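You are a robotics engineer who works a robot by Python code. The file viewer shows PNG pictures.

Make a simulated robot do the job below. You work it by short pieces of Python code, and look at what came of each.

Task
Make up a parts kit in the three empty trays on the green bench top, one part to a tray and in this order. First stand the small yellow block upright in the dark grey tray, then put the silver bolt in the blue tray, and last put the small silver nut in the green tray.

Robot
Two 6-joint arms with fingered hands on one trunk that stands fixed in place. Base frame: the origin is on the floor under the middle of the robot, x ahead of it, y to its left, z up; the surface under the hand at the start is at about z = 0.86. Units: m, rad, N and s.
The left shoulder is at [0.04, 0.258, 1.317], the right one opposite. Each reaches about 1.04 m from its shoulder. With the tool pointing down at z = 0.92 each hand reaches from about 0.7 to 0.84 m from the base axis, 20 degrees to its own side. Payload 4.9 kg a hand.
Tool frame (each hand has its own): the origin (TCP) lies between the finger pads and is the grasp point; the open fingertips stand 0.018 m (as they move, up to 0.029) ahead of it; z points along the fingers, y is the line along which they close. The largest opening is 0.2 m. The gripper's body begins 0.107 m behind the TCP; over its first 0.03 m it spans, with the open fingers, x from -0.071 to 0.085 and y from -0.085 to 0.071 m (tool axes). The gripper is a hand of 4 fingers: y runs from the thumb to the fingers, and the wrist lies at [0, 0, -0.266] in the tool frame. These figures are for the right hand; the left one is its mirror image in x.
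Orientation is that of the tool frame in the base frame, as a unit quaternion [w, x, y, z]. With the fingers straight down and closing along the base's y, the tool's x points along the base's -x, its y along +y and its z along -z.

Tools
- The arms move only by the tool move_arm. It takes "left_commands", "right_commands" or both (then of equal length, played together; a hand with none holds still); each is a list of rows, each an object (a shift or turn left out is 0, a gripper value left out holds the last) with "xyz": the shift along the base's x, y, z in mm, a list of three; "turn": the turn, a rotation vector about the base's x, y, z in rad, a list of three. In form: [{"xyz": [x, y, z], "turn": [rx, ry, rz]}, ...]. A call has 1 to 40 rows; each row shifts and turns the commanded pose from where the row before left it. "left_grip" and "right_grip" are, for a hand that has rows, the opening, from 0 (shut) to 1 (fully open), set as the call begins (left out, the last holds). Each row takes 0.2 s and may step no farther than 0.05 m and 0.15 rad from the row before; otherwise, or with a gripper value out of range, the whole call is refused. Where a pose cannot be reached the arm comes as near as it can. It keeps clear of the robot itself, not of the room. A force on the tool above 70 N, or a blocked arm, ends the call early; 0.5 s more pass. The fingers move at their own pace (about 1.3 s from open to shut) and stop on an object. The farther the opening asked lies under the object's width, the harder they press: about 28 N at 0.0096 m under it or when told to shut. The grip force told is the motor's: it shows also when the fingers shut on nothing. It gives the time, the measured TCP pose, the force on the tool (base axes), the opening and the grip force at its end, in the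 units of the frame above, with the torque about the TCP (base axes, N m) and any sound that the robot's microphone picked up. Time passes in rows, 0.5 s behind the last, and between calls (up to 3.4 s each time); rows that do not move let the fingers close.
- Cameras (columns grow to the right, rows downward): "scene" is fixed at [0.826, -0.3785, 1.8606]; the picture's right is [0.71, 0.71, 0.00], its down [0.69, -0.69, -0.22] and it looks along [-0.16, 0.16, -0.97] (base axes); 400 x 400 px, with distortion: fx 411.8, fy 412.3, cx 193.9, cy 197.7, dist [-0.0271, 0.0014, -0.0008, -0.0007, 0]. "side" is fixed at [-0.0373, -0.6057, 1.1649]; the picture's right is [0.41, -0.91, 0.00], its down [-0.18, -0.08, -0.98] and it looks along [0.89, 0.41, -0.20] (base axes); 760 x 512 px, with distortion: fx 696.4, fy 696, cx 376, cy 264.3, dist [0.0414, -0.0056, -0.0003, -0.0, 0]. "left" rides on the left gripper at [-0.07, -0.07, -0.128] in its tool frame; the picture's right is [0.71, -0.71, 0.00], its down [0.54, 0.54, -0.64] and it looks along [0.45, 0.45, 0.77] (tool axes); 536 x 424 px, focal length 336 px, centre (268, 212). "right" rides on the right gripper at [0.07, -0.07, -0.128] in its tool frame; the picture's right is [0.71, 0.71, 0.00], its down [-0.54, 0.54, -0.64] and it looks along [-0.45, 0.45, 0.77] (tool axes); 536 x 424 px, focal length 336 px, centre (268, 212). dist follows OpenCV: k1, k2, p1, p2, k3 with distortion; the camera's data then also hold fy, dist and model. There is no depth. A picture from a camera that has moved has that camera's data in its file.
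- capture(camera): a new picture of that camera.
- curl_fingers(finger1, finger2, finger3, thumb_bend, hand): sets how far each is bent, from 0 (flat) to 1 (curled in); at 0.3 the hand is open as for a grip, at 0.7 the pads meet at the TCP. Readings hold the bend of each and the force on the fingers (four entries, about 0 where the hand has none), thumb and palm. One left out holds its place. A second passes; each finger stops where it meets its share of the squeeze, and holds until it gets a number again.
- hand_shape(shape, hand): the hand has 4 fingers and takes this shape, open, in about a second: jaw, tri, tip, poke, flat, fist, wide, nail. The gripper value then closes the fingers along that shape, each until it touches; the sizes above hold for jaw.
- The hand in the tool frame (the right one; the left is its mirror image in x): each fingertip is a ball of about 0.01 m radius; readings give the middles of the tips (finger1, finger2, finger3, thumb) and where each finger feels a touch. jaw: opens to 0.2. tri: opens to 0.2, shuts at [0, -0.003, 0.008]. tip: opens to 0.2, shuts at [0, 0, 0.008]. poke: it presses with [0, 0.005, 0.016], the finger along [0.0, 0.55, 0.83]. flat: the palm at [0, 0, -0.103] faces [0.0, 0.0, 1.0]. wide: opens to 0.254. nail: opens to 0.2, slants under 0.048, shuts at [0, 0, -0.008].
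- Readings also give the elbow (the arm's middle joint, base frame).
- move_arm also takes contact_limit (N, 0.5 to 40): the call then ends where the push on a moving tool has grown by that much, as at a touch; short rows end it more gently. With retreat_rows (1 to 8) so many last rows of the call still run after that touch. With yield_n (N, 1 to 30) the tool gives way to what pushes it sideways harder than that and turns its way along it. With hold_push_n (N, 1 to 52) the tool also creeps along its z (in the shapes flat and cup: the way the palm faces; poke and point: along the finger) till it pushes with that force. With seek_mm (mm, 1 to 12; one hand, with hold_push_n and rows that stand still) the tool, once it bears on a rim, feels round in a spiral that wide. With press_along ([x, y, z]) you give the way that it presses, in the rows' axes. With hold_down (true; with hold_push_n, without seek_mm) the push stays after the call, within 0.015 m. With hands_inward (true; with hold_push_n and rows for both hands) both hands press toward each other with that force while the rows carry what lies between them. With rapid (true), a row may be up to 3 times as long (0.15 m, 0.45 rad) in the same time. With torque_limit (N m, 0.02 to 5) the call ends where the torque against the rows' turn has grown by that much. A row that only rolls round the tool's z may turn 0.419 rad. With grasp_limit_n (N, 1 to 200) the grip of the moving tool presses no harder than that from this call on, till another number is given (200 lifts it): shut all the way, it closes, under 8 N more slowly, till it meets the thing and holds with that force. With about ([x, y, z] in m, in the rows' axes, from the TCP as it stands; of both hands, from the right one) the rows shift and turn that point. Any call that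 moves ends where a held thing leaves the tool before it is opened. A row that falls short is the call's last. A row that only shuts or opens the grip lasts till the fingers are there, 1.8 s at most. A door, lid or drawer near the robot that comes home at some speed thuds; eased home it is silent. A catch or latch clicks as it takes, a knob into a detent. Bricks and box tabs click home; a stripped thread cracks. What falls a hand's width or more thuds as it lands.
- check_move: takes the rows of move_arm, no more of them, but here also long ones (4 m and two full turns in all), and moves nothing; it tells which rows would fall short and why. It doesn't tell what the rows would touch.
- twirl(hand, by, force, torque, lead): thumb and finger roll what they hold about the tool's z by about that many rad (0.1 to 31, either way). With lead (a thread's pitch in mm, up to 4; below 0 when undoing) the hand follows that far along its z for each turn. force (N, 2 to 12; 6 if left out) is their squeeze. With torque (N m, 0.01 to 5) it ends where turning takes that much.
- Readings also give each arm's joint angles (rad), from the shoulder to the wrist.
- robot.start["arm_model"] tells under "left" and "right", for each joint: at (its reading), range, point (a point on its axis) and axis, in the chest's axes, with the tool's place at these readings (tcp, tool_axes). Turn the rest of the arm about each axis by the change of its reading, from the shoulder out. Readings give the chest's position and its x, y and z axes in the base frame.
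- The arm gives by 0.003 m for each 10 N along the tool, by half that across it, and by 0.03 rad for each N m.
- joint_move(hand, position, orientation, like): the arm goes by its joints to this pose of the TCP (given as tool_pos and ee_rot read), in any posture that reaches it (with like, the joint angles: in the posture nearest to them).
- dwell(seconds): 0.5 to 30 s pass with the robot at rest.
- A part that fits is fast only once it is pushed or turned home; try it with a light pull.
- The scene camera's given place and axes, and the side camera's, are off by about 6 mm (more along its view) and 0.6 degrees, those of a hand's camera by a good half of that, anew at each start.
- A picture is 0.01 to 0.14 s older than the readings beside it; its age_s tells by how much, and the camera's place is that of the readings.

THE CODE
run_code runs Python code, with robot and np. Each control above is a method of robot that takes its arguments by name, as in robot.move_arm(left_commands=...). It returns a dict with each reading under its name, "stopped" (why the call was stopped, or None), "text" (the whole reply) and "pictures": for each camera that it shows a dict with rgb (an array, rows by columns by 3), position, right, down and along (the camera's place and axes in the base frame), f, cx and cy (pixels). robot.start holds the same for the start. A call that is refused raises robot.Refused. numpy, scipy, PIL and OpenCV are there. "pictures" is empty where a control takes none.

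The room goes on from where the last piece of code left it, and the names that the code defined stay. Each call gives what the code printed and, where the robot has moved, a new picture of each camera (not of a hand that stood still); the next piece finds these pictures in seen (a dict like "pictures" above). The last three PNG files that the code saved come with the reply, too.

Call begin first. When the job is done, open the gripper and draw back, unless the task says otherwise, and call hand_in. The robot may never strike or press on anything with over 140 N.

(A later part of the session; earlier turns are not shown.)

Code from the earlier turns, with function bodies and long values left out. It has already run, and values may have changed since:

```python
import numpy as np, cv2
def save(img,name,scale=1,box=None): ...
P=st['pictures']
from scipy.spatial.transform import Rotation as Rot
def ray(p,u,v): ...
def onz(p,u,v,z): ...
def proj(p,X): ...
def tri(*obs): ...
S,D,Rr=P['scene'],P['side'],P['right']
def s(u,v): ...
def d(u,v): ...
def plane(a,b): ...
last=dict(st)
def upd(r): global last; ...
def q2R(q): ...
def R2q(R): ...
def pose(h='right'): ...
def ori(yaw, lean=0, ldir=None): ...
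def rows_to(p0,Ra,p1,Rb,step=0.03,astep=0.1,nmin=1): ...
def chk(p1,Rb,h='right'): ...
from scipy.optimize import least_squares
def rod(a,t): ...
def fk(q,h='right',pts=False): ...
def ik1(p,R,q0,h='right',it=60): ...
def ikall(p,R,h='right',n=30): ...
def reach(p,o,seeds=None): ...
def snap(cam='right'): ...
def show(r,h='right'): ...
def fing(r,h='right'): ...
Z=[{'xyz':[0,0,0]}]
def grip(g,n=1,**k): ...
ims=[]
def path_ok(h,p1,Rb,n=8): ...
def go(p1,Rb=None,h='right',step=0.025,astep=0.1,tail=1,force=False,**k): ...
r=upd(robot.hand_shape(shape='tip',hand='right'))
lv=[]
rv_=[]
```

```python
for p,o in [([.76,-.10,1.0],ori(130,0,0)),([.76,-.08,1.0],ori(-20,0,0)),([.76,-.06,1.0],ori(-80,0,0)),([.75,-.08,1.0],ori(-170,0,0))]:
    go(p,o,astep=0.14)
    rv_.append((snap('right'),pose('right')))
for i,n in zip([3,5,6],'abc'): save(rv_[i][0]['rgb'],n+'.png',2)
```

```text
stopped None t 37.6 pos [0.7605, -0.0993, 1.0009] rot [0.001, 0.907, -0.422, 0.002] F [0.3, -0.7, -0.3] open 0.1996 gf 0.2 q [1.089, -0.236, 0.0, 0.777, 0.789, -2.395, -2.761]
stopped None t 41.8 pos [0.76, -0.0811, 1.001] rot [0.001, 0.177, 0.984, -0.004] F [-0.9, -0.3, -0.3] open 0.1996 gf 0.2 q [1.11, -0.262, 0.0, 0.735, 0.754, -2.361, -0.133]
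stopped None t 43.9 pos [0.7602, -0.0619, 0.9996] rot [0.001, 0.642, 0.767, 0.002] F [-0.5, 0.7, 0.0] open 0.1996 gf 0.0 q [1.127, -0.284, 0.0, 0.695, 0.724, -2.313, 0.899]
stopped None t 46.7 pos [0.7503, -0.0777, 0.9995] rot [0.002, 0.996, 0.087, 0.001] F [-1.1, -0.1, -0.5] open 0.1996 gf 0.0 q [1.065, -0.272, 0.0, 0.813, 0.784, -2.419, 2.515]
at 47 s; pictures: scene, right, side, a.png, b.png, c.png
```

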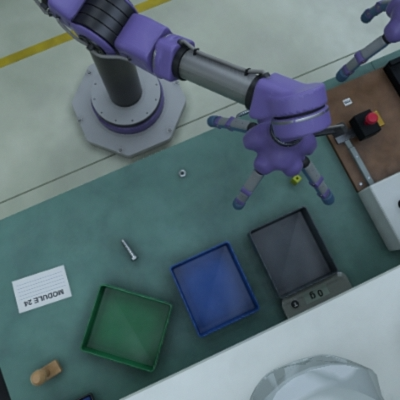

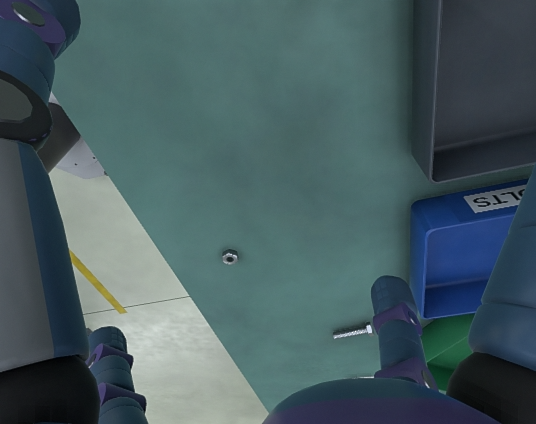

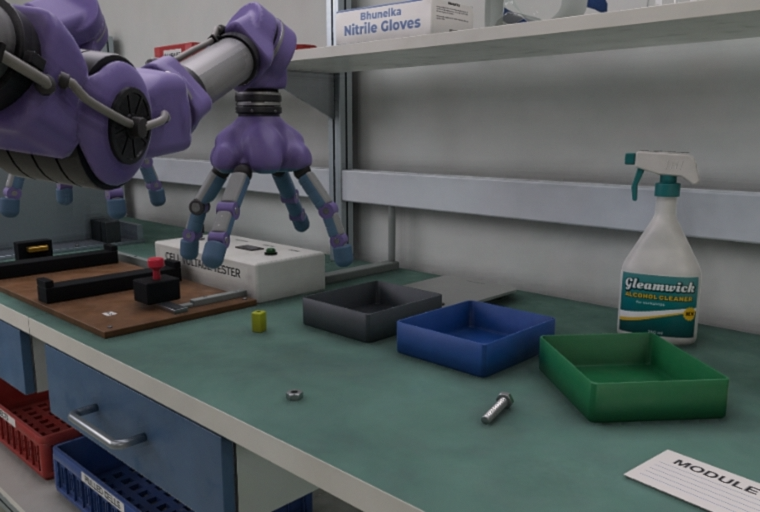

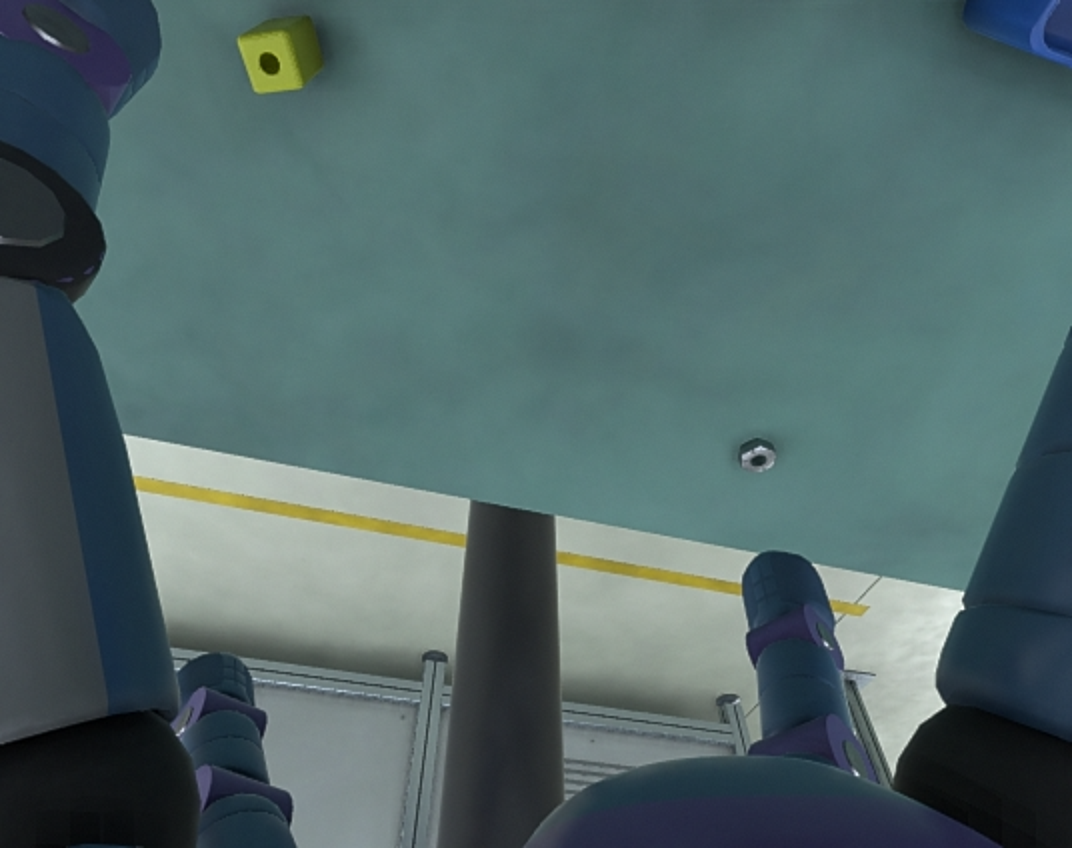

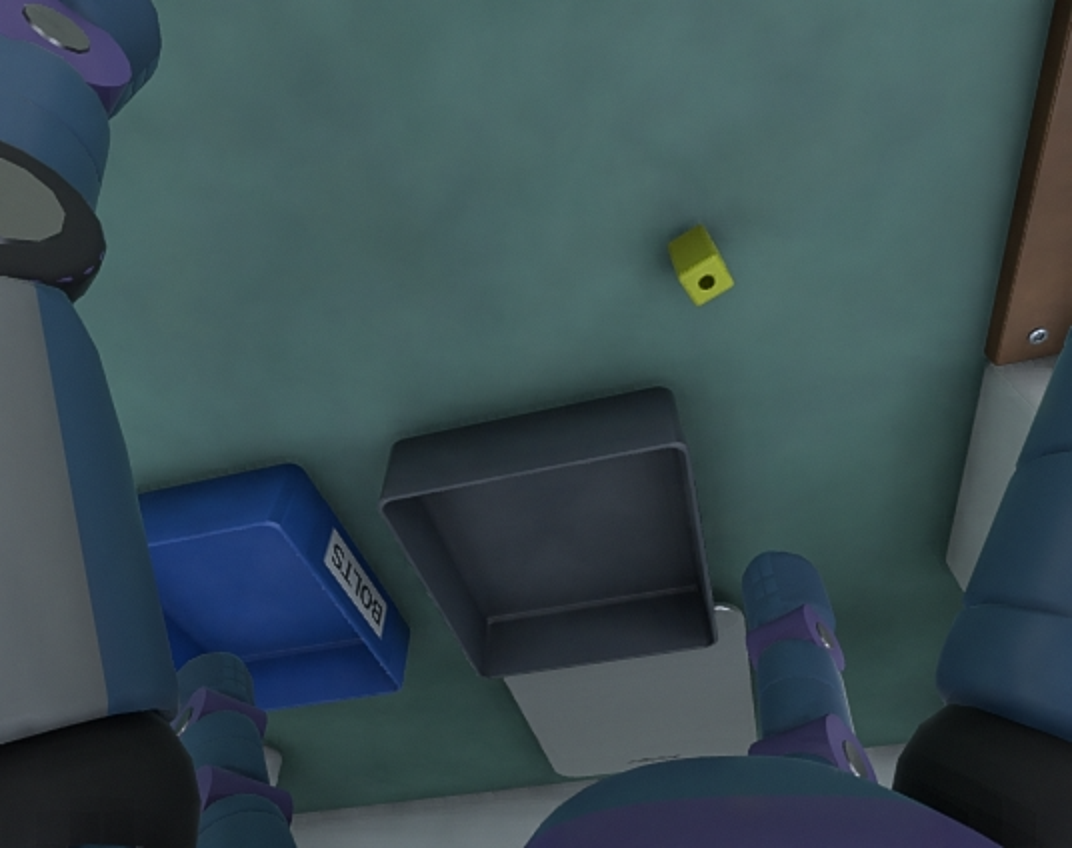

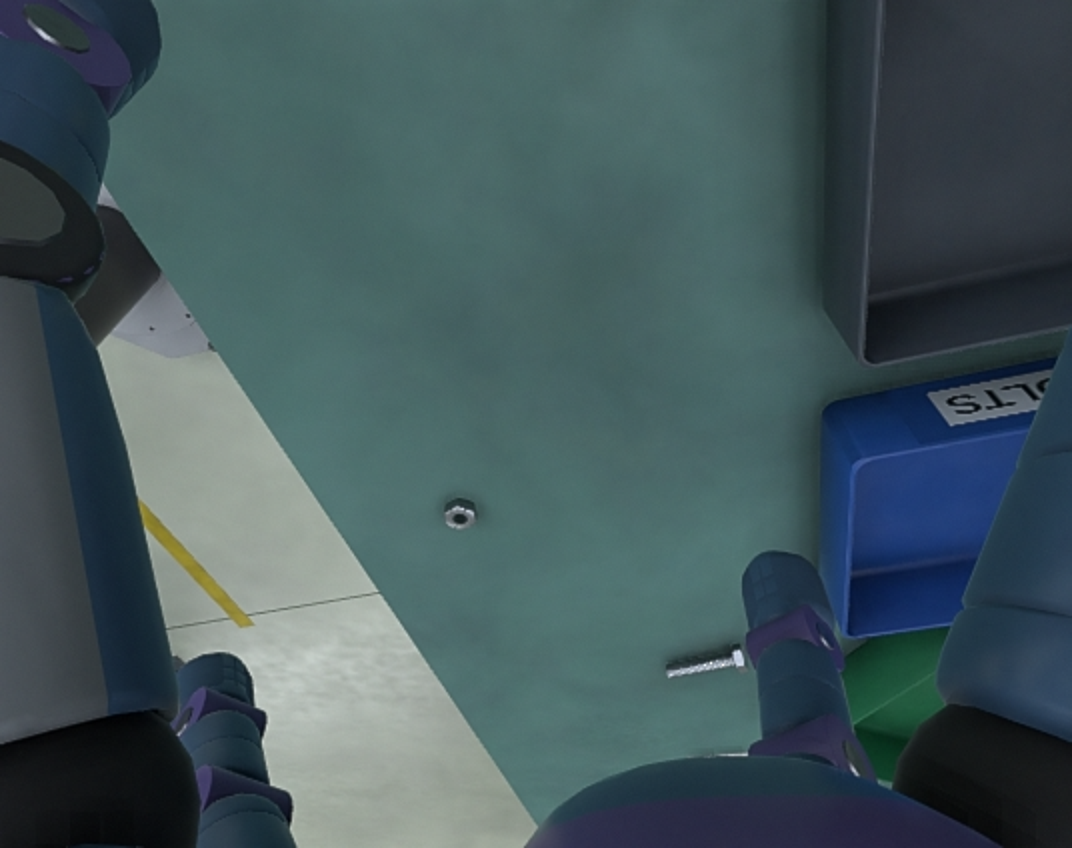

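```python
import copy
def camR(p): return np.stack([p['right'],p['down'],p['along']],1)
def corr(p,x):
    q=dict(p);Rc=camR(p);q['position']=np.array(p['position'])+Rc@x[:3]
    Rn=Rc@Rot.from_rotvec(x[3:6]).as_matrix();q['right'],q['down'],q['along']=Rn[:,0],Rn[:,1],Rn[:,2];return q
def darkc(p,u,v,rad):
    g=p['rgb'].astype(float).sum(2)
    for it in range(3):
        yy,xx=np.mgrid[0:g.shape[0],0:g.shape[1]];m=(xx+.5-u)**2+(yy+.5-v)**2<rad**2
        hi=np.percentile(g[m],85);lo=g[m].min();w=np.clip((hi+lo)/2+ (hi-lo)*.15-g,0,None)*m
        u=(w*(xx+.5)).sum()/w.sum();v=(w*(yy+.5)).sum()/w.sum()
    return u,v
V=[v[0] for v in rv_];LV=[v[0] for v in lv]
obs=[]
def ob(name,cam,p,u,v,sc=2,rad=None,w=1):
    u/=sc;v/=sc
    if rad:u,v=darkc(p,u,v,rad)
    obs.append((name,cam,p,u,v,w))
ob('blk','right',V[0],865,593,rad=3.5);ob('blk','right',V[1],610,433,rad=5);ob('blk','right',V[2],376,360,rad=5);ob('blk','right',V[3],269,63,rad=7);ob('blk','right',V[5],706,282,rad=6)
u,v=proj(V[4],[.813,-.015,.891]);print(u,v)
ob('nut','right',V[0],972,86,rad=9);ob('nut','right',V[3],759,460,rad=4);ob('nut','right',V[6],460,519,rad=4);ob('nut','right',Rr,969,545,2.5,rad=3)
ob('blk','left',LV[0],264,157,rad=6);ob('blk','left',LV[1],477,380,rad=4.5);ob('blk','left',LV[2],220,289,1,w=.5)
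ob('s1','right',V[1],579,592);ob('s1','right',V[2],141,445);ob('s1','right',V[5],1038,336);ob('s1','left',LV[0],380,424);ob('s1','left',LV[1],769,373);ob('s1','left',LV[2],331.5,249,1,w=.5)
ob('s2','right',V[1],991,506);ob('s2','right',V[2],511,628);ob('s2','left',LV[0],762,193);ob('s2','left',LV[2],171,143,1,w=.5);ob('s2','left',P['left'],269,181,1,w=.5)
ob('pos','right',V[1],929,590);ob('pos','right',V[2],408,654);ob('pos','left',LV[0],755,342);ob('pos','left',LV[2],243,109.5,1,w=.5);ob('pos','left',P['left'],201.5,200,1,w=.5)
for n,c,p,u,v,sc in [('blk','scene',S,891,534,3),('nut','scene',S,546,519,3),('s1','scene',S,1082,552,3),('blk','side',D,517,623,2),('nut','side',D,589,783,2),('s2','side',D,220,653,2),('pos','side',D,219,627,2),('s1','side',D,489,597,2),
  ('c1','scene',S,192,796,3),('c1','side',D,1250,948,2),('c1','right',Rr,483,285,2.5),('c2','scene',S,215,889,3),('c2','side',D,1337,900,2),('c2','right',Rr,394,361,2.5),
  ('c3','scene',S,37,845,3),('c3','right',Rr,287,85,2.5),('c4','scene',S,58,939,3),('c4','right',Rr,198,188,2.5)]:
    ob(n,c,p,u,v,sc)
def tray(n,*a):
    for c,p,u,v,sc in a: ob(n,c,p,u,v,sc,w=.3)
tray('g1',('scene',S,750,700,3),('side',D,735,629,2),('right',Rr,820,763,2.5),('right',V[0],605,501,2),('right',V[1],246,196,2),('right',V[5],383,504,2),('right',V[6],866,361,2))
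tray('g2',('scene',S,914,624,3),('side',D,607,595,2),('right',Rr,919,830,2.5),('right',V[0],739,623,2),('right',V[1],455,464,2),('right',V[2],224,242,2),('right',V[5],682,445,2),('left',LV[1],499,493,2))
tray('g3',('scene',S,1010,815,3),('side',D,751,563,2),('right',Rr,778,893,2.5),('right',V[0],539,669,2),('right',V[1],201,539,2),('right',V[5],715,644,2),('left',LV[1],603,635,2))
tray('g4',('scene',S,840,895,3),('side',D,883,589,2),('right',Rr,674,840,2.5),('right',V[0],397,579,2),('right',V[5],484,675,2),('left',LV[1],432,678,2))
tray('b1',('scene',S,513,805,3),('side',D,968,691,2),('right',Rr,641,643,2.5),('right',V[0],280,209,2),('right',V[6],848,637,2))
tray('b2',('scene',S,683,728,3),('side',D,795,642,2),('right',Rr,774,735,2.5),('right',V[0],534,440,2),('right',V[5],272,523,2),('right',V[6],856,462,2))
tray('b3',('scene',S,776,925,3),('side',D,945,602,2),('right',Rr,628,814,2.5),('right',V[0],328,536,2),('right',V[5],400,688,2))
tray('b4',('scene',S,603,1010,3),('side',D,1109,638,2),('right',Rr,497,744,2.5))
tray('n1',('scene',S,306,858,3),('side',D,1187,768,2),('right',Rr,490,492,2.5))
tray('n2',('scene',S,516,913,3),('side',D,1081,673,2),('right',Rr,536,678,2.5))
tray('n3',('scene',S,456,1114,3),('side',D,1303,667,2),('right',Rr,338,682,2.5))
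tray('n4',('scene',S,246,1047,3),('side',D,1455,758,2),('right',Rr,252,508,2.5))
cams=['right','left','scene','side']
def BA(verbose=True):
    global CC,PT
    names=sorted(set(o[0] for o in obs))
    X0=[tri(*[(o[2],o[3],o[4]) for o in obs if o[0]==n])[0] for n in names]
    sig=np.concatenate([[.003]*3+[.006]*3]*2+[[.006,.006,.012]+[.01]*3]*2)
    def res(x):
        out=[]
        for n,c,p,u,v,w in obs:
            i=cams.index(c);j=names.index(n)
            out+=list((proj(corr(p,x[6*i:6*i+6]),x[24+3*j:27+3*j])-[u,v])*w/0.5)
        return np.r_[out,x[:24]/sig]
    sol=least_squares(res,np.r_[np.zeros(24),np.ravel(X0)],loss='soft_l1',x_scale=0.001)
    x=sol.x;CC={c:x[6*i:6*i+6] for i,c in enumerate(cams)};PT={n:x[24+3*j:27+3*j] for j,n in enumerate(names)}
    rr=res(x)[:2*len(obs)].reshape(-1,2)*.5
    if verbose:
        for c in cams:print(c,CC[c])
        for n in names:print(n,PT[n],[(o[1][0:2],np.round(np.linalg.norm(rr[k])/o[5],1).item()) for k,o in enumerate(obs) if o[0]==n])
BA()
```

```text
313.33661485946243 190.13990184845014
right [-0.0009 -0.0014 -0.0009  0.0041  0.0064 -0.0074]
left [ 0.0005  0.0005 -0.0061  0.0005  0.0057 -0.0003]
scene [ 0.0023  0.0012  0.006  -0.0145 -0.003  -0.0119]
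side [-0.0022  0.0001  0.0017  0.0048  0.0009  0.0009]
b1 [ 0.762  -0.3872  0.9056] [('sc', 0.3), ('si', 1.7), ('ri', 0.7), ('ri', 0.3), ('ri', 1.5)]
b2 [ 0.8104 -0.2515  0.9067] [('sc', 0.8), ('si', 0.3), ('ri', 0.4), ('ri', 0.4), ('ri', 0.9), ('ri', 0.9)]
b3 [ 0.9645 -0.3075  0.9058] [('sc', 0.6), ('si', 2.1), ('ri', 0.3), ('ri', 0.9), ('ri', 0.2)]
b4 [ 0.9169 -0.4418  0.9048] [('sc', 0.1), ('si', 0.3), ('ri', 0.5)]
blk [ 0.8184 -0.0212  0.8934] [('ri', 0.6), ('ri', 1.0), ('ri', 1.0), ('ri', 0.3), ('ri', 0.4), ('le', 1.1), ('le', 1.9), ('le', 1.1), ('sc', 0.3), ('si', 0.3)]
c1 [ 0.577  -0.5663  0.8632] [('sc', 0.1), ('si', 0.2), ('ri', 0.2)]
c2 [ 0.6445 -0.5993  0.863 ] [('sc', 0.3), ('si', 0.0), ('ri', 0.1)]
c3 [ 0.5208 -0.6802  0.8632] [('sc', 0.2), ('ri', 0.1)]
c4 [ 0.5886 -0.713   0.8648] [('sc', 0.0), ('ri', 0.0)]
g1 [ 0.831  -0.1988  0.9055] [('sc', 0.9), ('si', 1.5), ('ri', 1.3), ('ri', 1.2), ('ri', 0.8), ('ri', 0.5), ('ri', 0.5)]
g2 [ 0.878  -0.0644  0.906 ] [('sc', 1.0), ('si', 0.0), ('ri', 0.6), ('ri', 0.2), ('ri', 1.3), ('ri', 0.4), ('ri', 0.7), ('le', 3.1)]
g3 [ 1.0305 -0.119   0.9065] [('sc', 1.2), ('si', 0.5), ('ri', 0.9), ('ri', 0.3), ('ri', 1.0), ('ri', 1.1), ('le', 1.4)]
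g4 [ 0.9819 -0.2545  0.9061] [('sc', 1.2), ('si', 0.5), ('ri', 0.5), ('ri', 0.3), ('ri', 1.1), ('le', 1.6)]
n1 [ 0.6814 -0.524   0.9041] [('sc', 1.2), ('si', 0.3), ('ri', 1.5)]
n2 [ 0.8236 -0.4412  0.9061] [('sc', 0.9), ('si', 0.7), ('ri', 1.4)]
n3 [ 0.8943 -0.5682  0.9058] [('sc', 0.3), ('si', 0.5), ('ri', 0.5)]
n4 [ 0.7537 -0.6489  0.9049] [('sc', 0.4), ('si', 0.1), ('ri', 0.1)]
nut [ 0.6105 -0.2077  0.8699] [('ri', 0.2), ('ri', 0.2), ('ri', 1.3), ('ri', 0.3), ('sc', 0.2), ('si', 0.1)]
pos [0.7707 0.2284 0.8746] [('ri', 0.5), ('ri', 0.1), ('le', 0.4), ('le', 1.1), ('le', 1.6), ('si', 0.1)]
s1 [0.9374 0.0877 0.8756] [('ri', 1.1), ('ri', 0.4), ('ri', 0.3), ('le', 0.9), ('le', 0.9), ('le', 1.0), ('sc', 0.1), ('si', 0.3)]
s2 [0.7122 0.1697 0.8757] [('ri', 1.1), ('ri', 0.3), ('le', 1.2), ('le', 0.8), ('le', 2.6), ('si', 0.4)]
at 47 s; pictures: none, as the robot has not moved
```

```python
def C(p,cam='right'): return corr(p,CC[cam])
def ortho(p,cx,cy,z,half=0.025,n=400,grid=0.01):
    # picture: up = +x, left = +y
    a=np.linspace(half,-half,n);X,Y=np.meshgrid(cx+a,cy+a,indexing='ij')
    uv=proj(p,np.stack([X.ravel(),Y.ravel(),np.full(n*n,z)],1)).reshape(n,n,2).astype(np.float32)-.5
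    im=cv2.remap(p['rgb'],uv[...,0],uv[...,1],cv2.INTER_CUBIC)
    if grid:
        for k in np.arange(-int(half/grid),int(half/grid)+1):
            for l in np.arange(-int(half/grid),int(half/grid)+1):
                c=(int(round((n-1)/2+k*grid/half*(n-1)/2)),int(round((n-1)/2+l*grid/half*(n-1)/2)))
                cv2.drawMarker(im,c,(255,0,0),cv2.MARKER_CROSS,11 if k==0 and l==0 else 5,1)
    return im
b=PT['blk'];nu=PT['nut']
save(np.hstack([ortho(C(V[i]),b[0],b[1],b[2],0.02) for i in (1,2,3,5)]),'a.png')
save(np.hstack([ortho(C(V[i]),nu[0],nu[1],nu[2],0.02) for i in (0,3,6)]),'b.png')
save(np.hstack([ortho(p,.657,-.43,.869,0.05,500) for p in (C(Rr),C(V[6]),C(S,'scene'))]),'c.png')
```

```text
at 47 s; pictures: a.png, b.png, c.png
```

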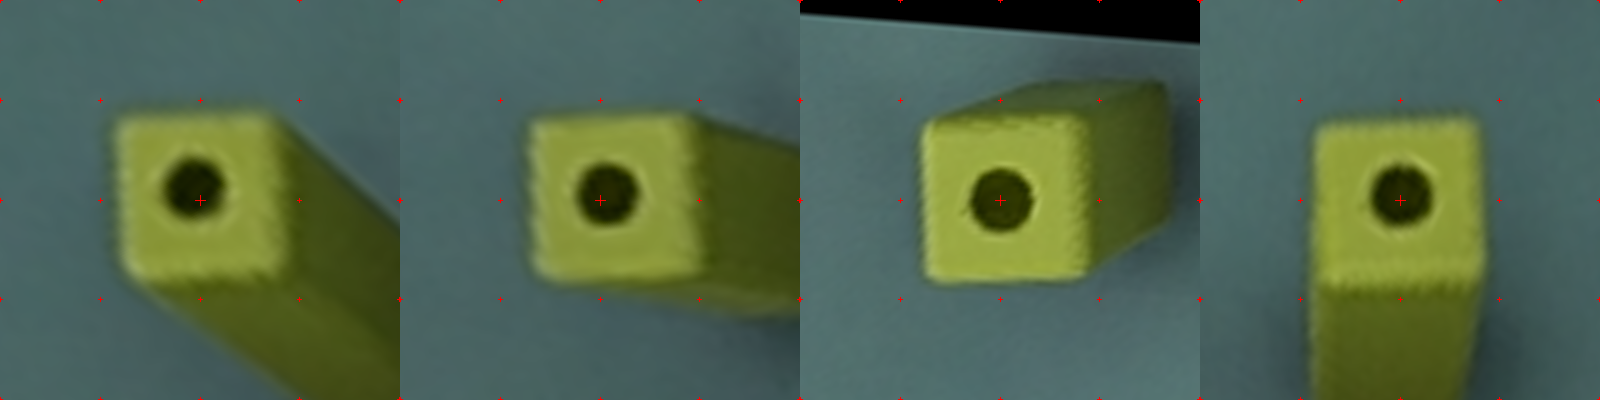

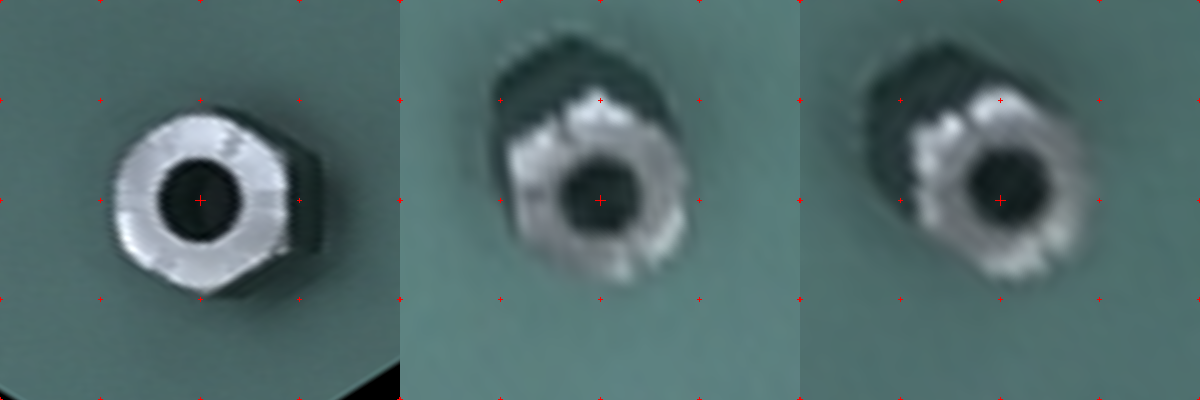

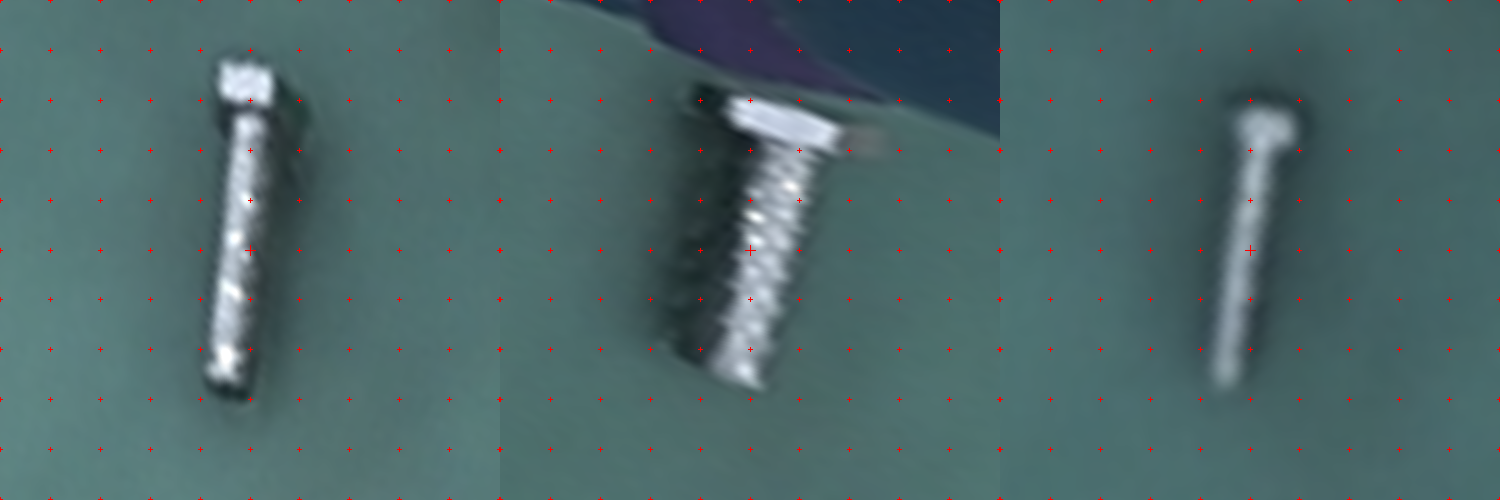

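```python
def tcp_for(tip,o,tz=0.008): return np.array(tip)-o.apply([0,0,tz])
for L in [10,15,20,25,28,30,32,35,38]:
    o=ori(2,L);q=reach(tcp_for([.8184,-.0212,.885],o),o);q2=reach(tcp_for([.8184,-.0212,.95],o),o)
    print('pick',L,q,q2)
gc=(PT['g1']+PT['g2']+PT['g3']+PT['g4'])/4;print(gc)
for tgt in [(.93,-.159),(.92,-.165),(.91,-.16),(.90,-.16),(.91,-.18),(.89,-.165)]:
    s_=[]
    for az in [-10,0,10,20,30]:
        for L in np.arange(10,50,1.):
            o=ori(az,L);q=reach(tcp_for([*tgt,.888],o),o,[[1.03,-0.15,0,0.52,0.18,-1.21,-1.09]])
            if q is not None and q[3]>0.2: break
        s_.append((az,float(L)))
    print(tgt,s_)
```

```text
pick 10 None [ 1.3401 -0.3103  0.      0.1814  0.3706 -1.6305 -0.8066]
pick 15 [ 1.0728 -0.3225  0.      0.4892  0.2524 -1.5865 -0.8447] [ 1.0772 -0.3358  0.      0.6424  0.3394 -1.7937 -0.778 ]
pick 20 [ 0.9263 -0.3439  0.      0.724   0.1906 -1.5944 -0.8706] [ 0.9569 -0.3588  0.      0.8319  0.2687 -1.7749 -0.8141]
pick 25 [ 0.8206 -0.3646  0.      0.8759  0.1181 -1.5445 -0.914 ] [ 0.8591 -0.3821  0.      0.9718  0.1889 -1.7167 -0.8658]
pick 28 [ 0.7654 -0.3767  0.      0.9483  0.0729 -1.5004 -0.9438] [ 0.8061 -0.3961  0.      1.0415  0.1394 -1.6696 -0.9009]
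pick 30 [ 0.7309 -0.3847  0.      0.9909  0.0426 -1.4665 -0.9645] None
pick 32 [ 0.698  -0.3924  0.      1.0296  0.0124 -1.4297 -0.9857] None
pick 35 None None
pick 38 None None
[ 0.9304 -0.1592  0.906 ]
(0.93, -0.159) [(-10, 35.0), (0, 33.0), (10, 33.0), (20, 35.0), (30, 39.0)]
(0.92, -0.165) [(-10, 32.0), (0, 30.0), (10, 30.0), (20, 31.0), (30, 35.0)]
(0.91, -0.16) [(-10, 29.0), (0, 28.0), (10, 28.0), (20, 29.0), (30, 31.0)]
(0.9, -0.16) [(-10, 26.0), (0, 25.0), (10, 25.0), (20, 26.0), (30, 28.0)]
(0.91, -0.18) [(-10, 28.0), (0, 27.0), (10, 27.0), (20, 28.0), (30, 31.0)]
(0.89, -0.165) [(-10, 23.0), (0, 22.0), (10, 22.0), (20, 23.0), (30, 25.0)]
at 47 s; pictures: none, as the robot has not moved
```

```python
go([.76,-.10,1.0],ori(-85,0,0),astep=0.14)
go([.76,-.10,1.0],ori(2,0,0),astep=0.14)
go([.80,-.10,0.99],ori(2,29))
r=grip(0.2,3);fing(r)
r=upd(robot.curl_fingers(finger1=1.0,hand='right'));fing(r)
r=upd(robot.dwell(seconds=1));fing(r)
pr,ps,pl=snap('right'),snap('side'),snap('left')
save(pr['rgb'],'a.png',2);save(ps['rgb'],'b.png',4,(150,100,400,350))
```

```text
stopped None t 49.2 pos [0.7618, -0.1001, 0.9996] rot [0.001, 0.674, 0.739, -0.001] F [0.6, -0.2, 0.3] open 0.1996 gf 0.0 q [1.096, -0.234, 0.0, 0.766, 0.787, -2.386, 0.983]
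stopped None t 51.9 pos [0.7578, -0.1008, 1.0007] rot [-0.004, -0.019, 1.0, -0.001] F [0.2, 0.6, -0.1] open 0.1996 gf 0.1 q [1.094, -0.234, 0.0, 0.768, 0.801, -2.403, -0.522]
stopped None t 53.5 pos [0.7962, -0.0994, 0.9925] rot [0.229, -0.016, 0.973, 0.004] F [-0.2, 0.2, 0.0] open 0.1996 gf 0.2 q [0.761, -0.297, 0.0, 1.26, 0.351, -1.911, -0.894]
tip open 0.0393 bend [0.0, 0.62, 0.0, 0.62] tips [[0.1455, -0.0001, -0.014], [0.0, 0.0286, 0.0082], [-0.1458, -0.0001, -0.0132], [-0.0005, -0.0295, 0.0083]] ff [0.1, 0.0, 0.0, 0.0, 0.1, 0.0] gf 0.0
fingers open 0.0893 bend [0.34, 0.62, 0.0, 0.62] tips [[0.1004, 0.0001, 0.0116], [0.0, 0.0286, 0.0082], [-0.1458, -0.0001, -0.0132], [-0.0001, -0.0294, 0.008]] ff [0.1, 0.1, 0.0, 0.0, 0.1, 0.1] gf 0.0
fingers open 0.0426 bend [0.53, 0.62, 0.0, 0.62] tips [[0.0498, -0.0003, 0.0138], [0.0, 0.0286, 0.0082], [-0.1458, -0.0001, -0.0132], [-0.0001, -0.0294, 0.008]] ff [0.1, 0.0, 0.1, 0.0, 0.0, 0.0] gf 0.0
at 59 s; pictures: scene, right, side, a.png, b.png
```

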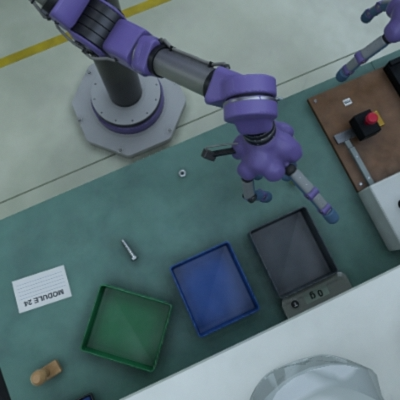

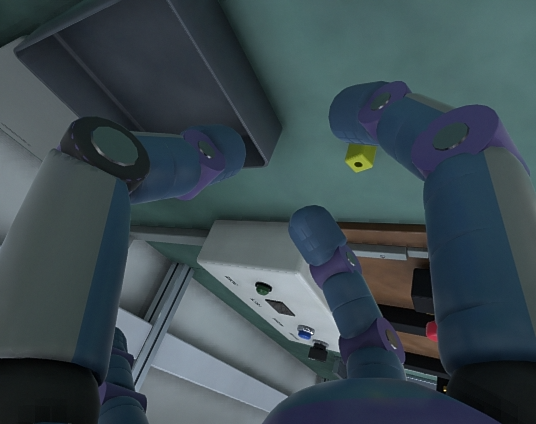

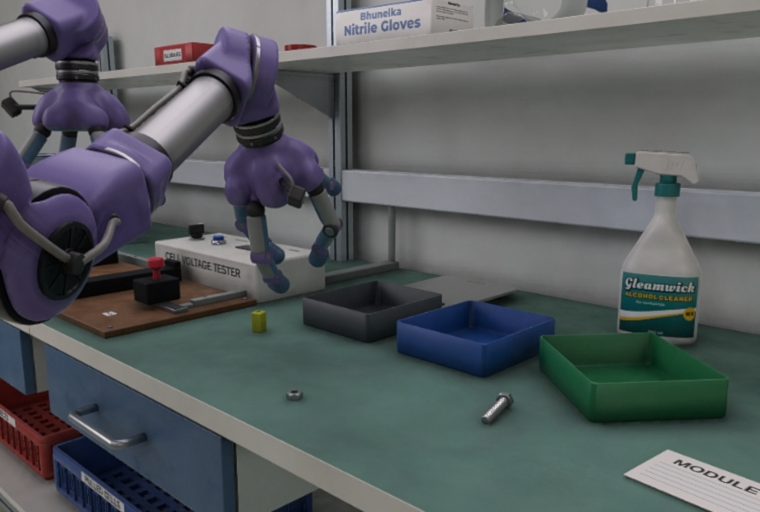

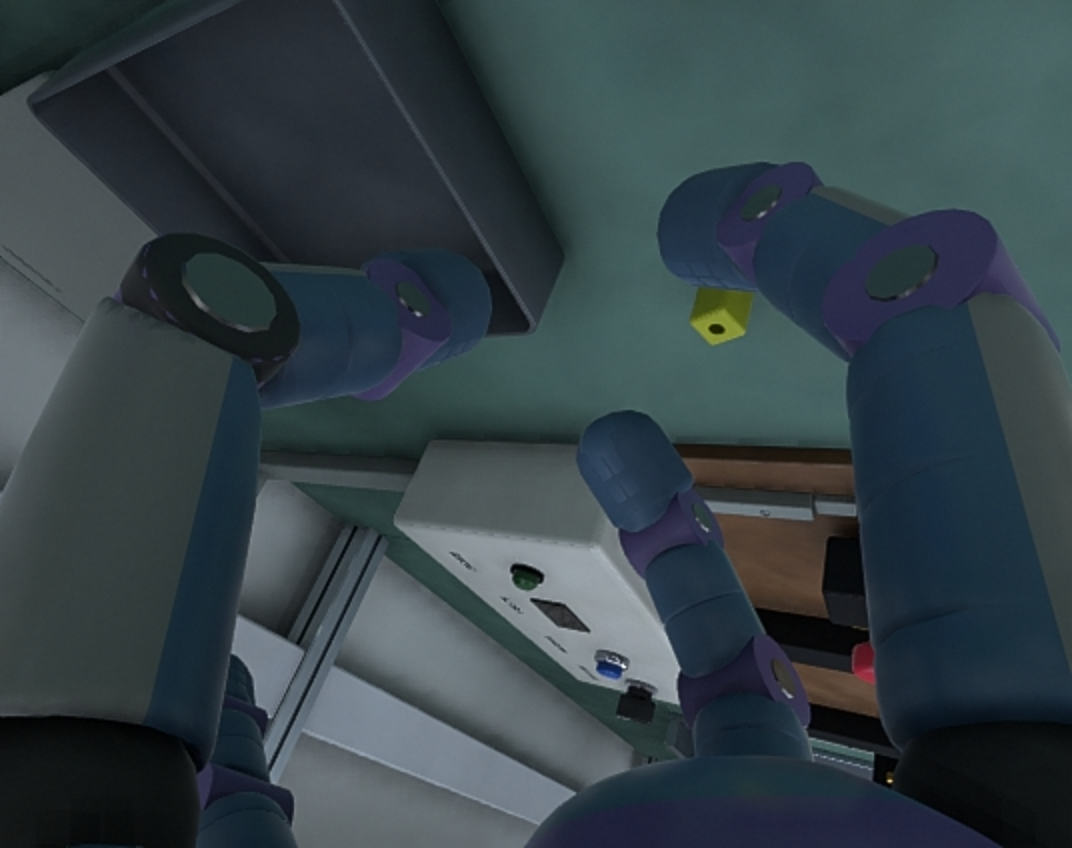

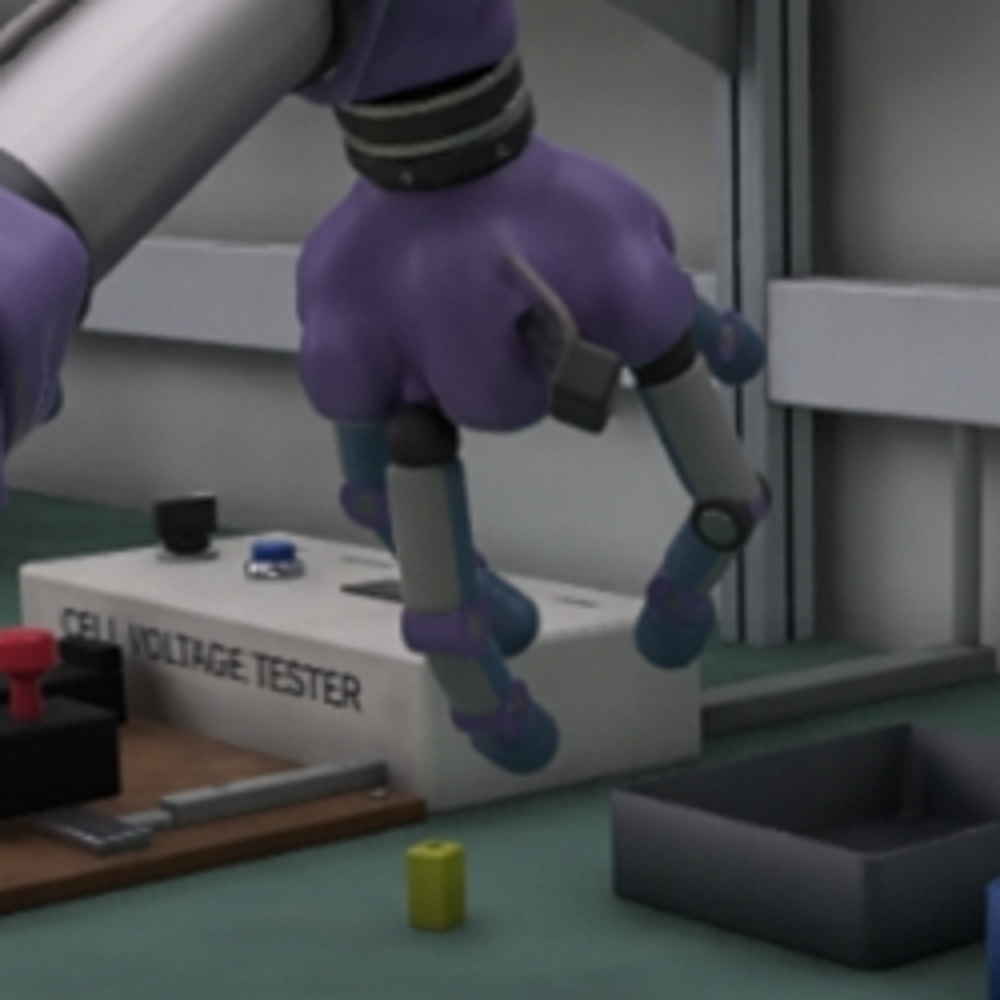

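```python
r=upd(robot.dwell(seconds=2));fing(r);show(r)
r=robot.capture(camera='right');print(r.keys())
pr,ps,pl=snap('right'),snap('side'),snap('left')
save(pr['rgb'],'a.png',2);save(ps['rgb'],'b.png',4,(150,100,400,350))
```

```text
fingers open 0.0485 bend [0.94, 0.62, 0.0, 0.62] tips [[-0.0251, 0.0, -0.0418], [0.0, 0.0286, 0.0082], [-0.1458, -0.0001, -0.0132], [-0.0001, -0.0294, 0.008]] ff [0.0, 0.1, 0.0, 0.0, 0.1, 0.0] gf 0.0
stopped None t 61.3 pos [0.796, -0.0996, 0.9921] rot [0.228, -0.015, 0.973, 0.004] F [-0.5, 0.4, -0.2] open 0.0485 gf 0.0 q [0.761, -0.297, 0.0, 1.26, 0.349, -1.911, -0.894]
dict_keys(['stopped', 'text', 'taken', 'pictures'])
at 61 s; pictures: scene, right, side, a.png, b.png
```

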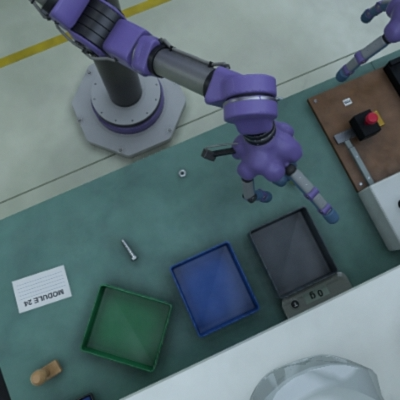

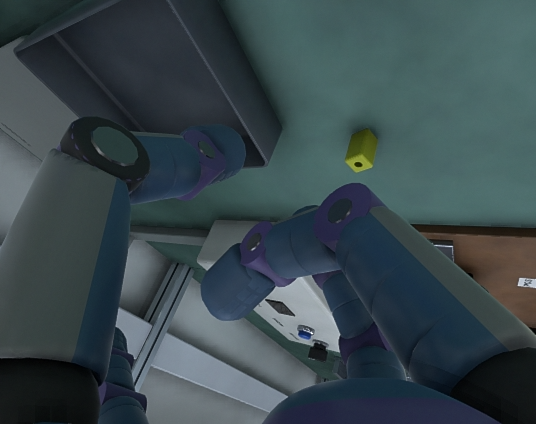

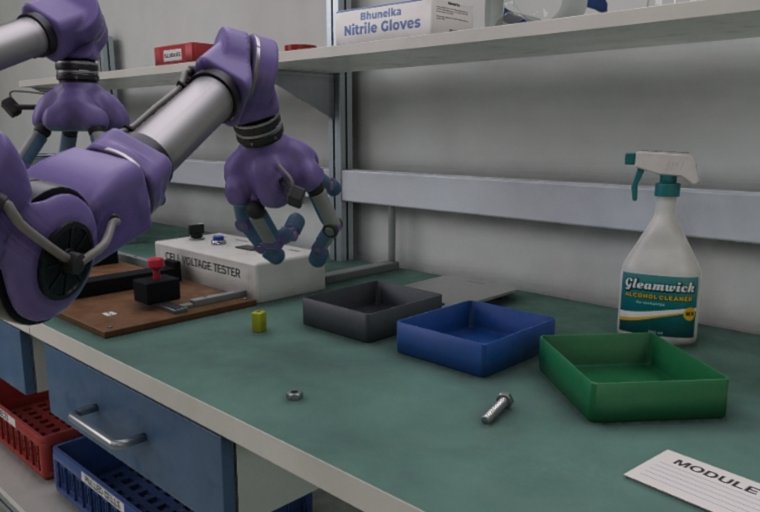

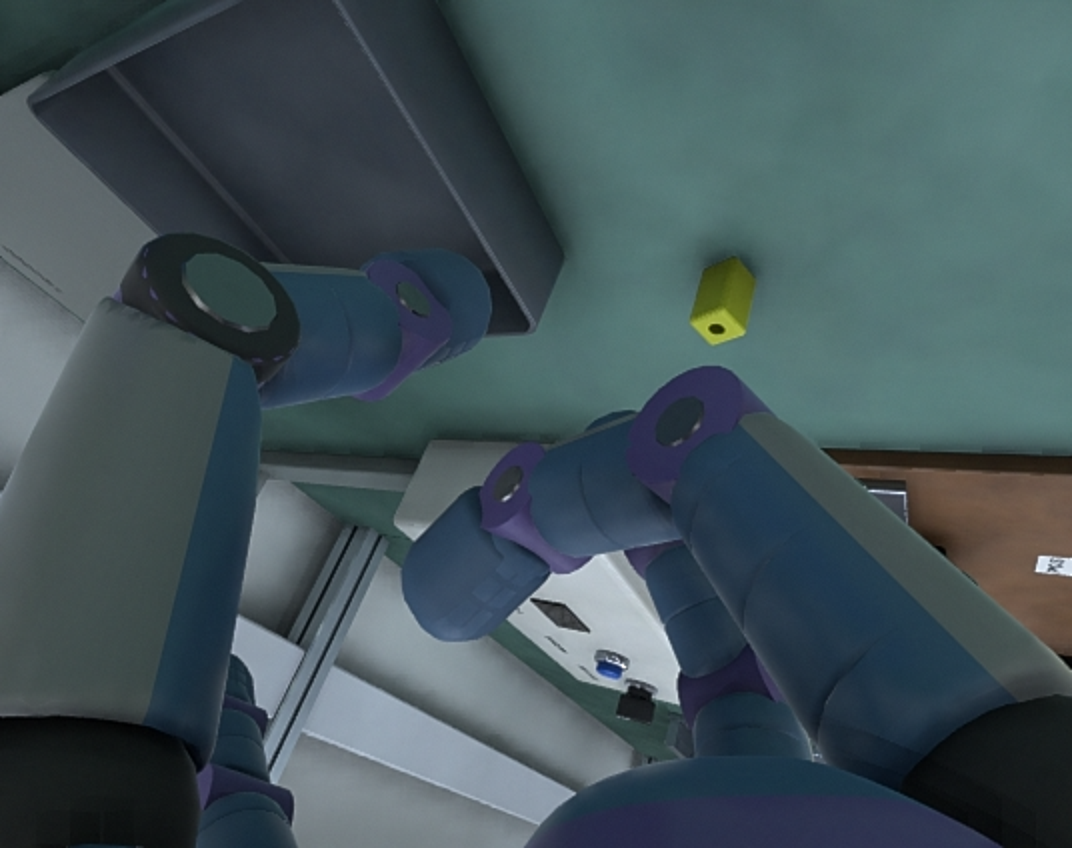

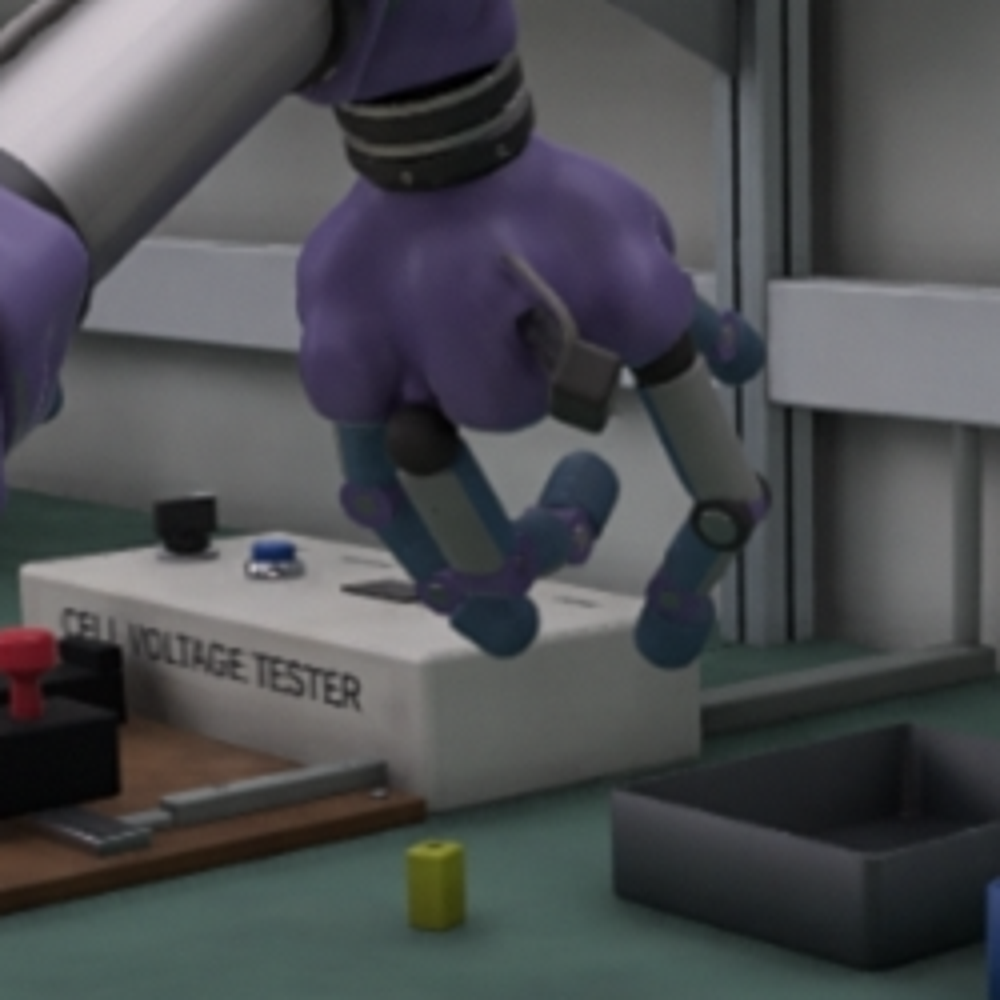

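```python
def tool_ray(p,u,v,ps_=None):
    pp,RR=ps_ or pose();o,r_=ray(C(p),u,v);return RR.inv().apply(o-pp),RR.inv().apply(r_)
def tool_hit(p,u,v,ax,val):
    o,r_=tool_ray(p,u,v);return o+r_*(val-o[ax])/r_[ax]
print('f1 mid',tool_hit(pr,679/2,421/2,1,-0.012),'rim',tool_hit(pr,712/2,367/2,1,-0.012),tool_hit(pr,635/2,460/2,1,-0.012))
print('f1 dist',tool_hit(pr,508/2,485/2,1,-0.011))
print('th mid',tool_hit(pr,229/2,291/2,0,0.013),'th dist',tool_hit(pr,412/2,298/2,0,0.012))
print('f2 mid',tool_hit(pr,783/2,678/2,0,0.012),'f2 dist',tool_hit(pr,701/2,516/2,0,0.011))
pp,RR=pose()
def T(X):return RR.inv().apply(X-pp)
sd=C(ps,'side')
for nm,a,b_ in [('th mid',(229,291),(718,524)),('th dist',(412,298),(668,598)),('f1 dist',(508,485),(580,540)),('f1 mid',(679,421),(520,575))]:
    X,e=tri((C(pr),a[0]/2,a[1]/2),(sd,150+b_[0]/4,100+b_[1]/4));print(nm,T(X),e)
o,r_=ray(sd,150+422/4,100+438/4);o=T(o);r_=RR.inv().apply(r_);print('f1 base',o+r_*(0-o[1])/r_[1])
print(proj(sd,pp+RR.apply([[0.055,0,-0.11],[0,0.0286,0.008],[0,-0.0294,0.008]]))*4-[600,400])
print(proj(C(pr),pp+RR.apply([[0,0.0286,0.008],[0,-0.0294,0.008],[-0.0251,0,-0.0418]]))*2)
```

```text
f1 mid [ 0.0401 -0.012  -0.0495] rim [ 0.0477 -0.012  -0.0429] [ 0.0313 -0.012  -0.0515]
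f1 dist [ 0.0014 -0.011  -0.0353]
th mid [ 0.013  -0.0707 -0.0516] th dist [ 0.012  -0.046  -0.0204]
f2 mid [ 0.012   0.0643 -0.0493] f2 dist [ 0.011   0.0468 -0.0118]
th mid [ 0.011  -0.0709 -0.0495] [0.0005, 0.0005]
th dist [ 0.0108 -0.0451 -0.0178] [0.0003, 0.0003]
f1 dist [-0.0029 -0.0073 -0.0296] [0.0001, 0.0001]
f1 mid [ 0.0379 -0.008  -0.0436] [0.0005, 0.0005]
f1 base [ 0.0548  0.     -0.1075]
[[419.5903 431.6861]
 [512.9007 625.447 ]
 [657.397  636.988 ]]
[[614.2816 448.2014]
 [452.5631 314.739 ]
 [457.0621 595.4825]]
at 61 s; pictures: none, as the robot has not moved
```

```python
r=upd(robot.curl_fingers(finger1=1.0,hand='right'));fing(r)
def seg(a,b,n=8):return [np.array(a)+(np.array(b)-np.array(a))*t for t in np.linspace(0,1,n)]
def hand_pts(op,f1curl=True,f3curl=False,nail=False):
    t=op/2+.01;pts=[]
    for sg in(1,-1):
        for dx in(-.003,.003):
            pts+=seg([dx,sg*t,.008],[dx,sg*(t+.017),-.018])+seg([dx,sg*(t+.017),-.018],[dx,sg*(t*.75+.049),-.05])+seg([dx,sg*(t*.75+.049),-.05],[dx,sg*.055,-.108])
    for sg,cu in((1,f1curl),(-1,f3curl)):
        for dy in(-.003,.003):
            if cu: pts+=seg([sg*.055,dy,-.108],[sg*.038,dy,-.045])+seg([sg*.038,dy,-.045],[0,dy,-.033])
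            else: pts+=seg([sg*.055,dy,-.108],[sg*.145,dy,-.012],20)
    return np.array(pts)
def wall_pts(k):
    c=[PT[k+str(i)] for i in(1,2,3,4)];w=[]
    for i in range(4):
        for p in seg(c[i],c[(i+1)%4],50):
            for z in(.907,.9,.89,.88): w.append([p[0],p[1],z])
    return np.array(w)
from scipy.spatial import cKDTree
WT={k:cKDTree(wall_pts(k)) for k in 'gbn'}
def clear(tcp,o,pts,ks='g'):
    X=tcp+o.apply(pts);return min(WT[k].query(X)[0].min() for k in ks)-.011-.002
hp=hand_pts(.03)
for L in(28,30):
    best=[]
    for x in np.arange(.895,.93,.005):
        for y in np.arange(-.18,-.135,.005):
            for az in(-15,-10,-5,0,5,10):
                o=ori(az,L);tc=tcp_for([x,y,.889],o)
                wr=tc+o.apply([0,0,-.266])
                if np.linalg.norm(wr-[.04,-.258,1.317])>.775:continue
                c=clear(tc,o,hp)
                best.append((c,x,y,az))
    best.sort(reverse=True);k=0
    for c,x,y,az in best:
        o=ori(az,L);q=reach(tcp_for([x,y,.889],o),o,[[1.03,-0.15,0,0.52,0.18,-1.21,-1.09]])
        if q is not None and q[3]>.22:
            print(L,np.round([c,x,y,az],4),q.round(2));k+=1
            if k>5:break
for L in (28,30):
    o=ori(2,L)
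    print(chk(tcp_for([.8184,-.0212,.886],o),o));print(chk(tcp_for([.8184,-.0212,.93],o),o))
    o=ori(-5,L);print(chk(tcp_for([.905,-.155,.889],o),o))
```

```text
fingers open 0.0616 bend [1.0, 0.62, 0.0, 0.62] tips [[-0.0262, -0.0001, -0.0573], [0.0, 0.0286, 0.0082], [-0.1458, -0.0001, -0.0132], [-0.0001, -0.0294, 0.008]] ff [0.0, 0.1, 0.0, 0.0, 0.0, 0.0] gf 0.1
28 [ 0.0014  0.91   -0.16   10.    ] [ 1.13 -0.1   0.    0.37  0.33 -1.19 -1.34]
28 [  0.0011   0.895   -0.14   -15.    ] [ 1.12 -0.2   0.    0.39  0.03 -1.27 -0.7 ]
28 [  0.001   0.895  -0.14  -10.   ] [ 1.07 -0.19  0.    0.47  0.09 -1.29 -0.82]
28 [  0.0008   0.895   -0.145  -15.    ] [ 1.11 -0.2   0.    0.41  0.04 -1.28 -0.71]
28 [ 0.0007  0.895  -0.14   -5.    ] [ 1.04 -0.18  0.    0.53  0.15 -1.3  -0.94]
28 [  0.0005   0.895   -0.145  -10.    ] [ 1.06 -0.18  0.    0.49  0.1  -1.3  -0.83]
30 [ 0.0055  0.92   -0.155  10.    ] [ 1.19 -0.1   0.    0.25  0.3  -1.08 -1.37]
30 [ 0.005  0.92  -0.16  10.   ] [ 1.18 -0.1   0.    0.27  0.31 -1.09 -1.38]
30 [ 0.0047  0.92   -0.16    5.    ] [ 1.17 -0.11  0.    0.29  0.24 -1.1  -1.25]
30 [ 0.0037  0.92   -0.155   5.    ] [ 1.19 -0.12  0.    0.26  0.23 -1.08 -1.24]
30 [ 0.0037  0.92   -0.16    0.    ] [ 1.2  -0.13  0.    0.24  0.16 -1.07 -1.12]
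30 [ 0.0029  0.915  -0.16   10.    ] [ 1.1  -0.1   0.    0.42  0.33 -1.17 -1.35]
right hand would fall short: row 1 (row 1: the arm would meet the robot's body; short by 0.127 m and 0.035 rad; no clear posture reaches the last pose from here; it does with the tool turned by [0.227, 0.0, 0.122] rad about the base axes)
right fingertips at the last pose, as now bent (base frame): [[0.811, -0.022, 0.955], [0.817, 0.007, 0.885], [0.938, -0.018, 0.972], [0.819, -0.052, 0.885]]
right hand would fall short: row 1 (row 1: the arm would meet the robot's body; short by 0.097 m and 0.035 rad; no clear posture reaches the last pose from here; it does with the tool turned by [0.227, 0.0, 0.122] rad about the base axes)
right fingertips at the last pose, as now bent (base frame): [[0.811, -0.022, 0.999], [0.817, 0.007, 0.929], [0.938, -0.018, 1.016], [0.819, -0.052, 0.929]]
every row is in reach
right fingertips at the last pose, as now bent (base frame): [[0.898, -0.155, 0.958], [0.908, -0.127, 0.888], [1.024, -0.166, 0.975], [0.902, -0.186, 0.888]]
right hand would fall short: row 1 (row 1: the arm would meet the robot's body; short by 0.128 m and 0.052 rad; no clear posture reaches the last pose from here; it does with the tool turned by [0.227, 0.0, 0.122] rad about the base axes)
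right fingertips at the last pose, as now bent (base frame): [[0.809, -0.023, 0.954], [0.817, 0.007, 0.885], [0.934, -0.018, 0.976], [0.819, -0.052, 0.885]]
right hand would fall short: row 1 (row 1: the arm would meet the robot's body; short by 0.097 m and 0.07 rad; no clear posture reaches the last pose from here; it does with the tool turned by [0.227, 0.0, 0.122] rad about the base axes)
right fingertips at the last pose, as now bent (base frame): [[0.809, -0.023, 0.998], [0.817, 0.007, 0.929], [0.934, -0.018, 1.02], [0.819, -0.052, 0.929]]
every row is in reach
right fingertips at the last pose, as now bent (base frame): [[0.895, -0.155, 0.957], [0.908, -0.127, 0.888], [1.021, -0.166, 0.979], [0.902, -0.186, 0.888]]
at 62 s; pictures: scene, right, side
```

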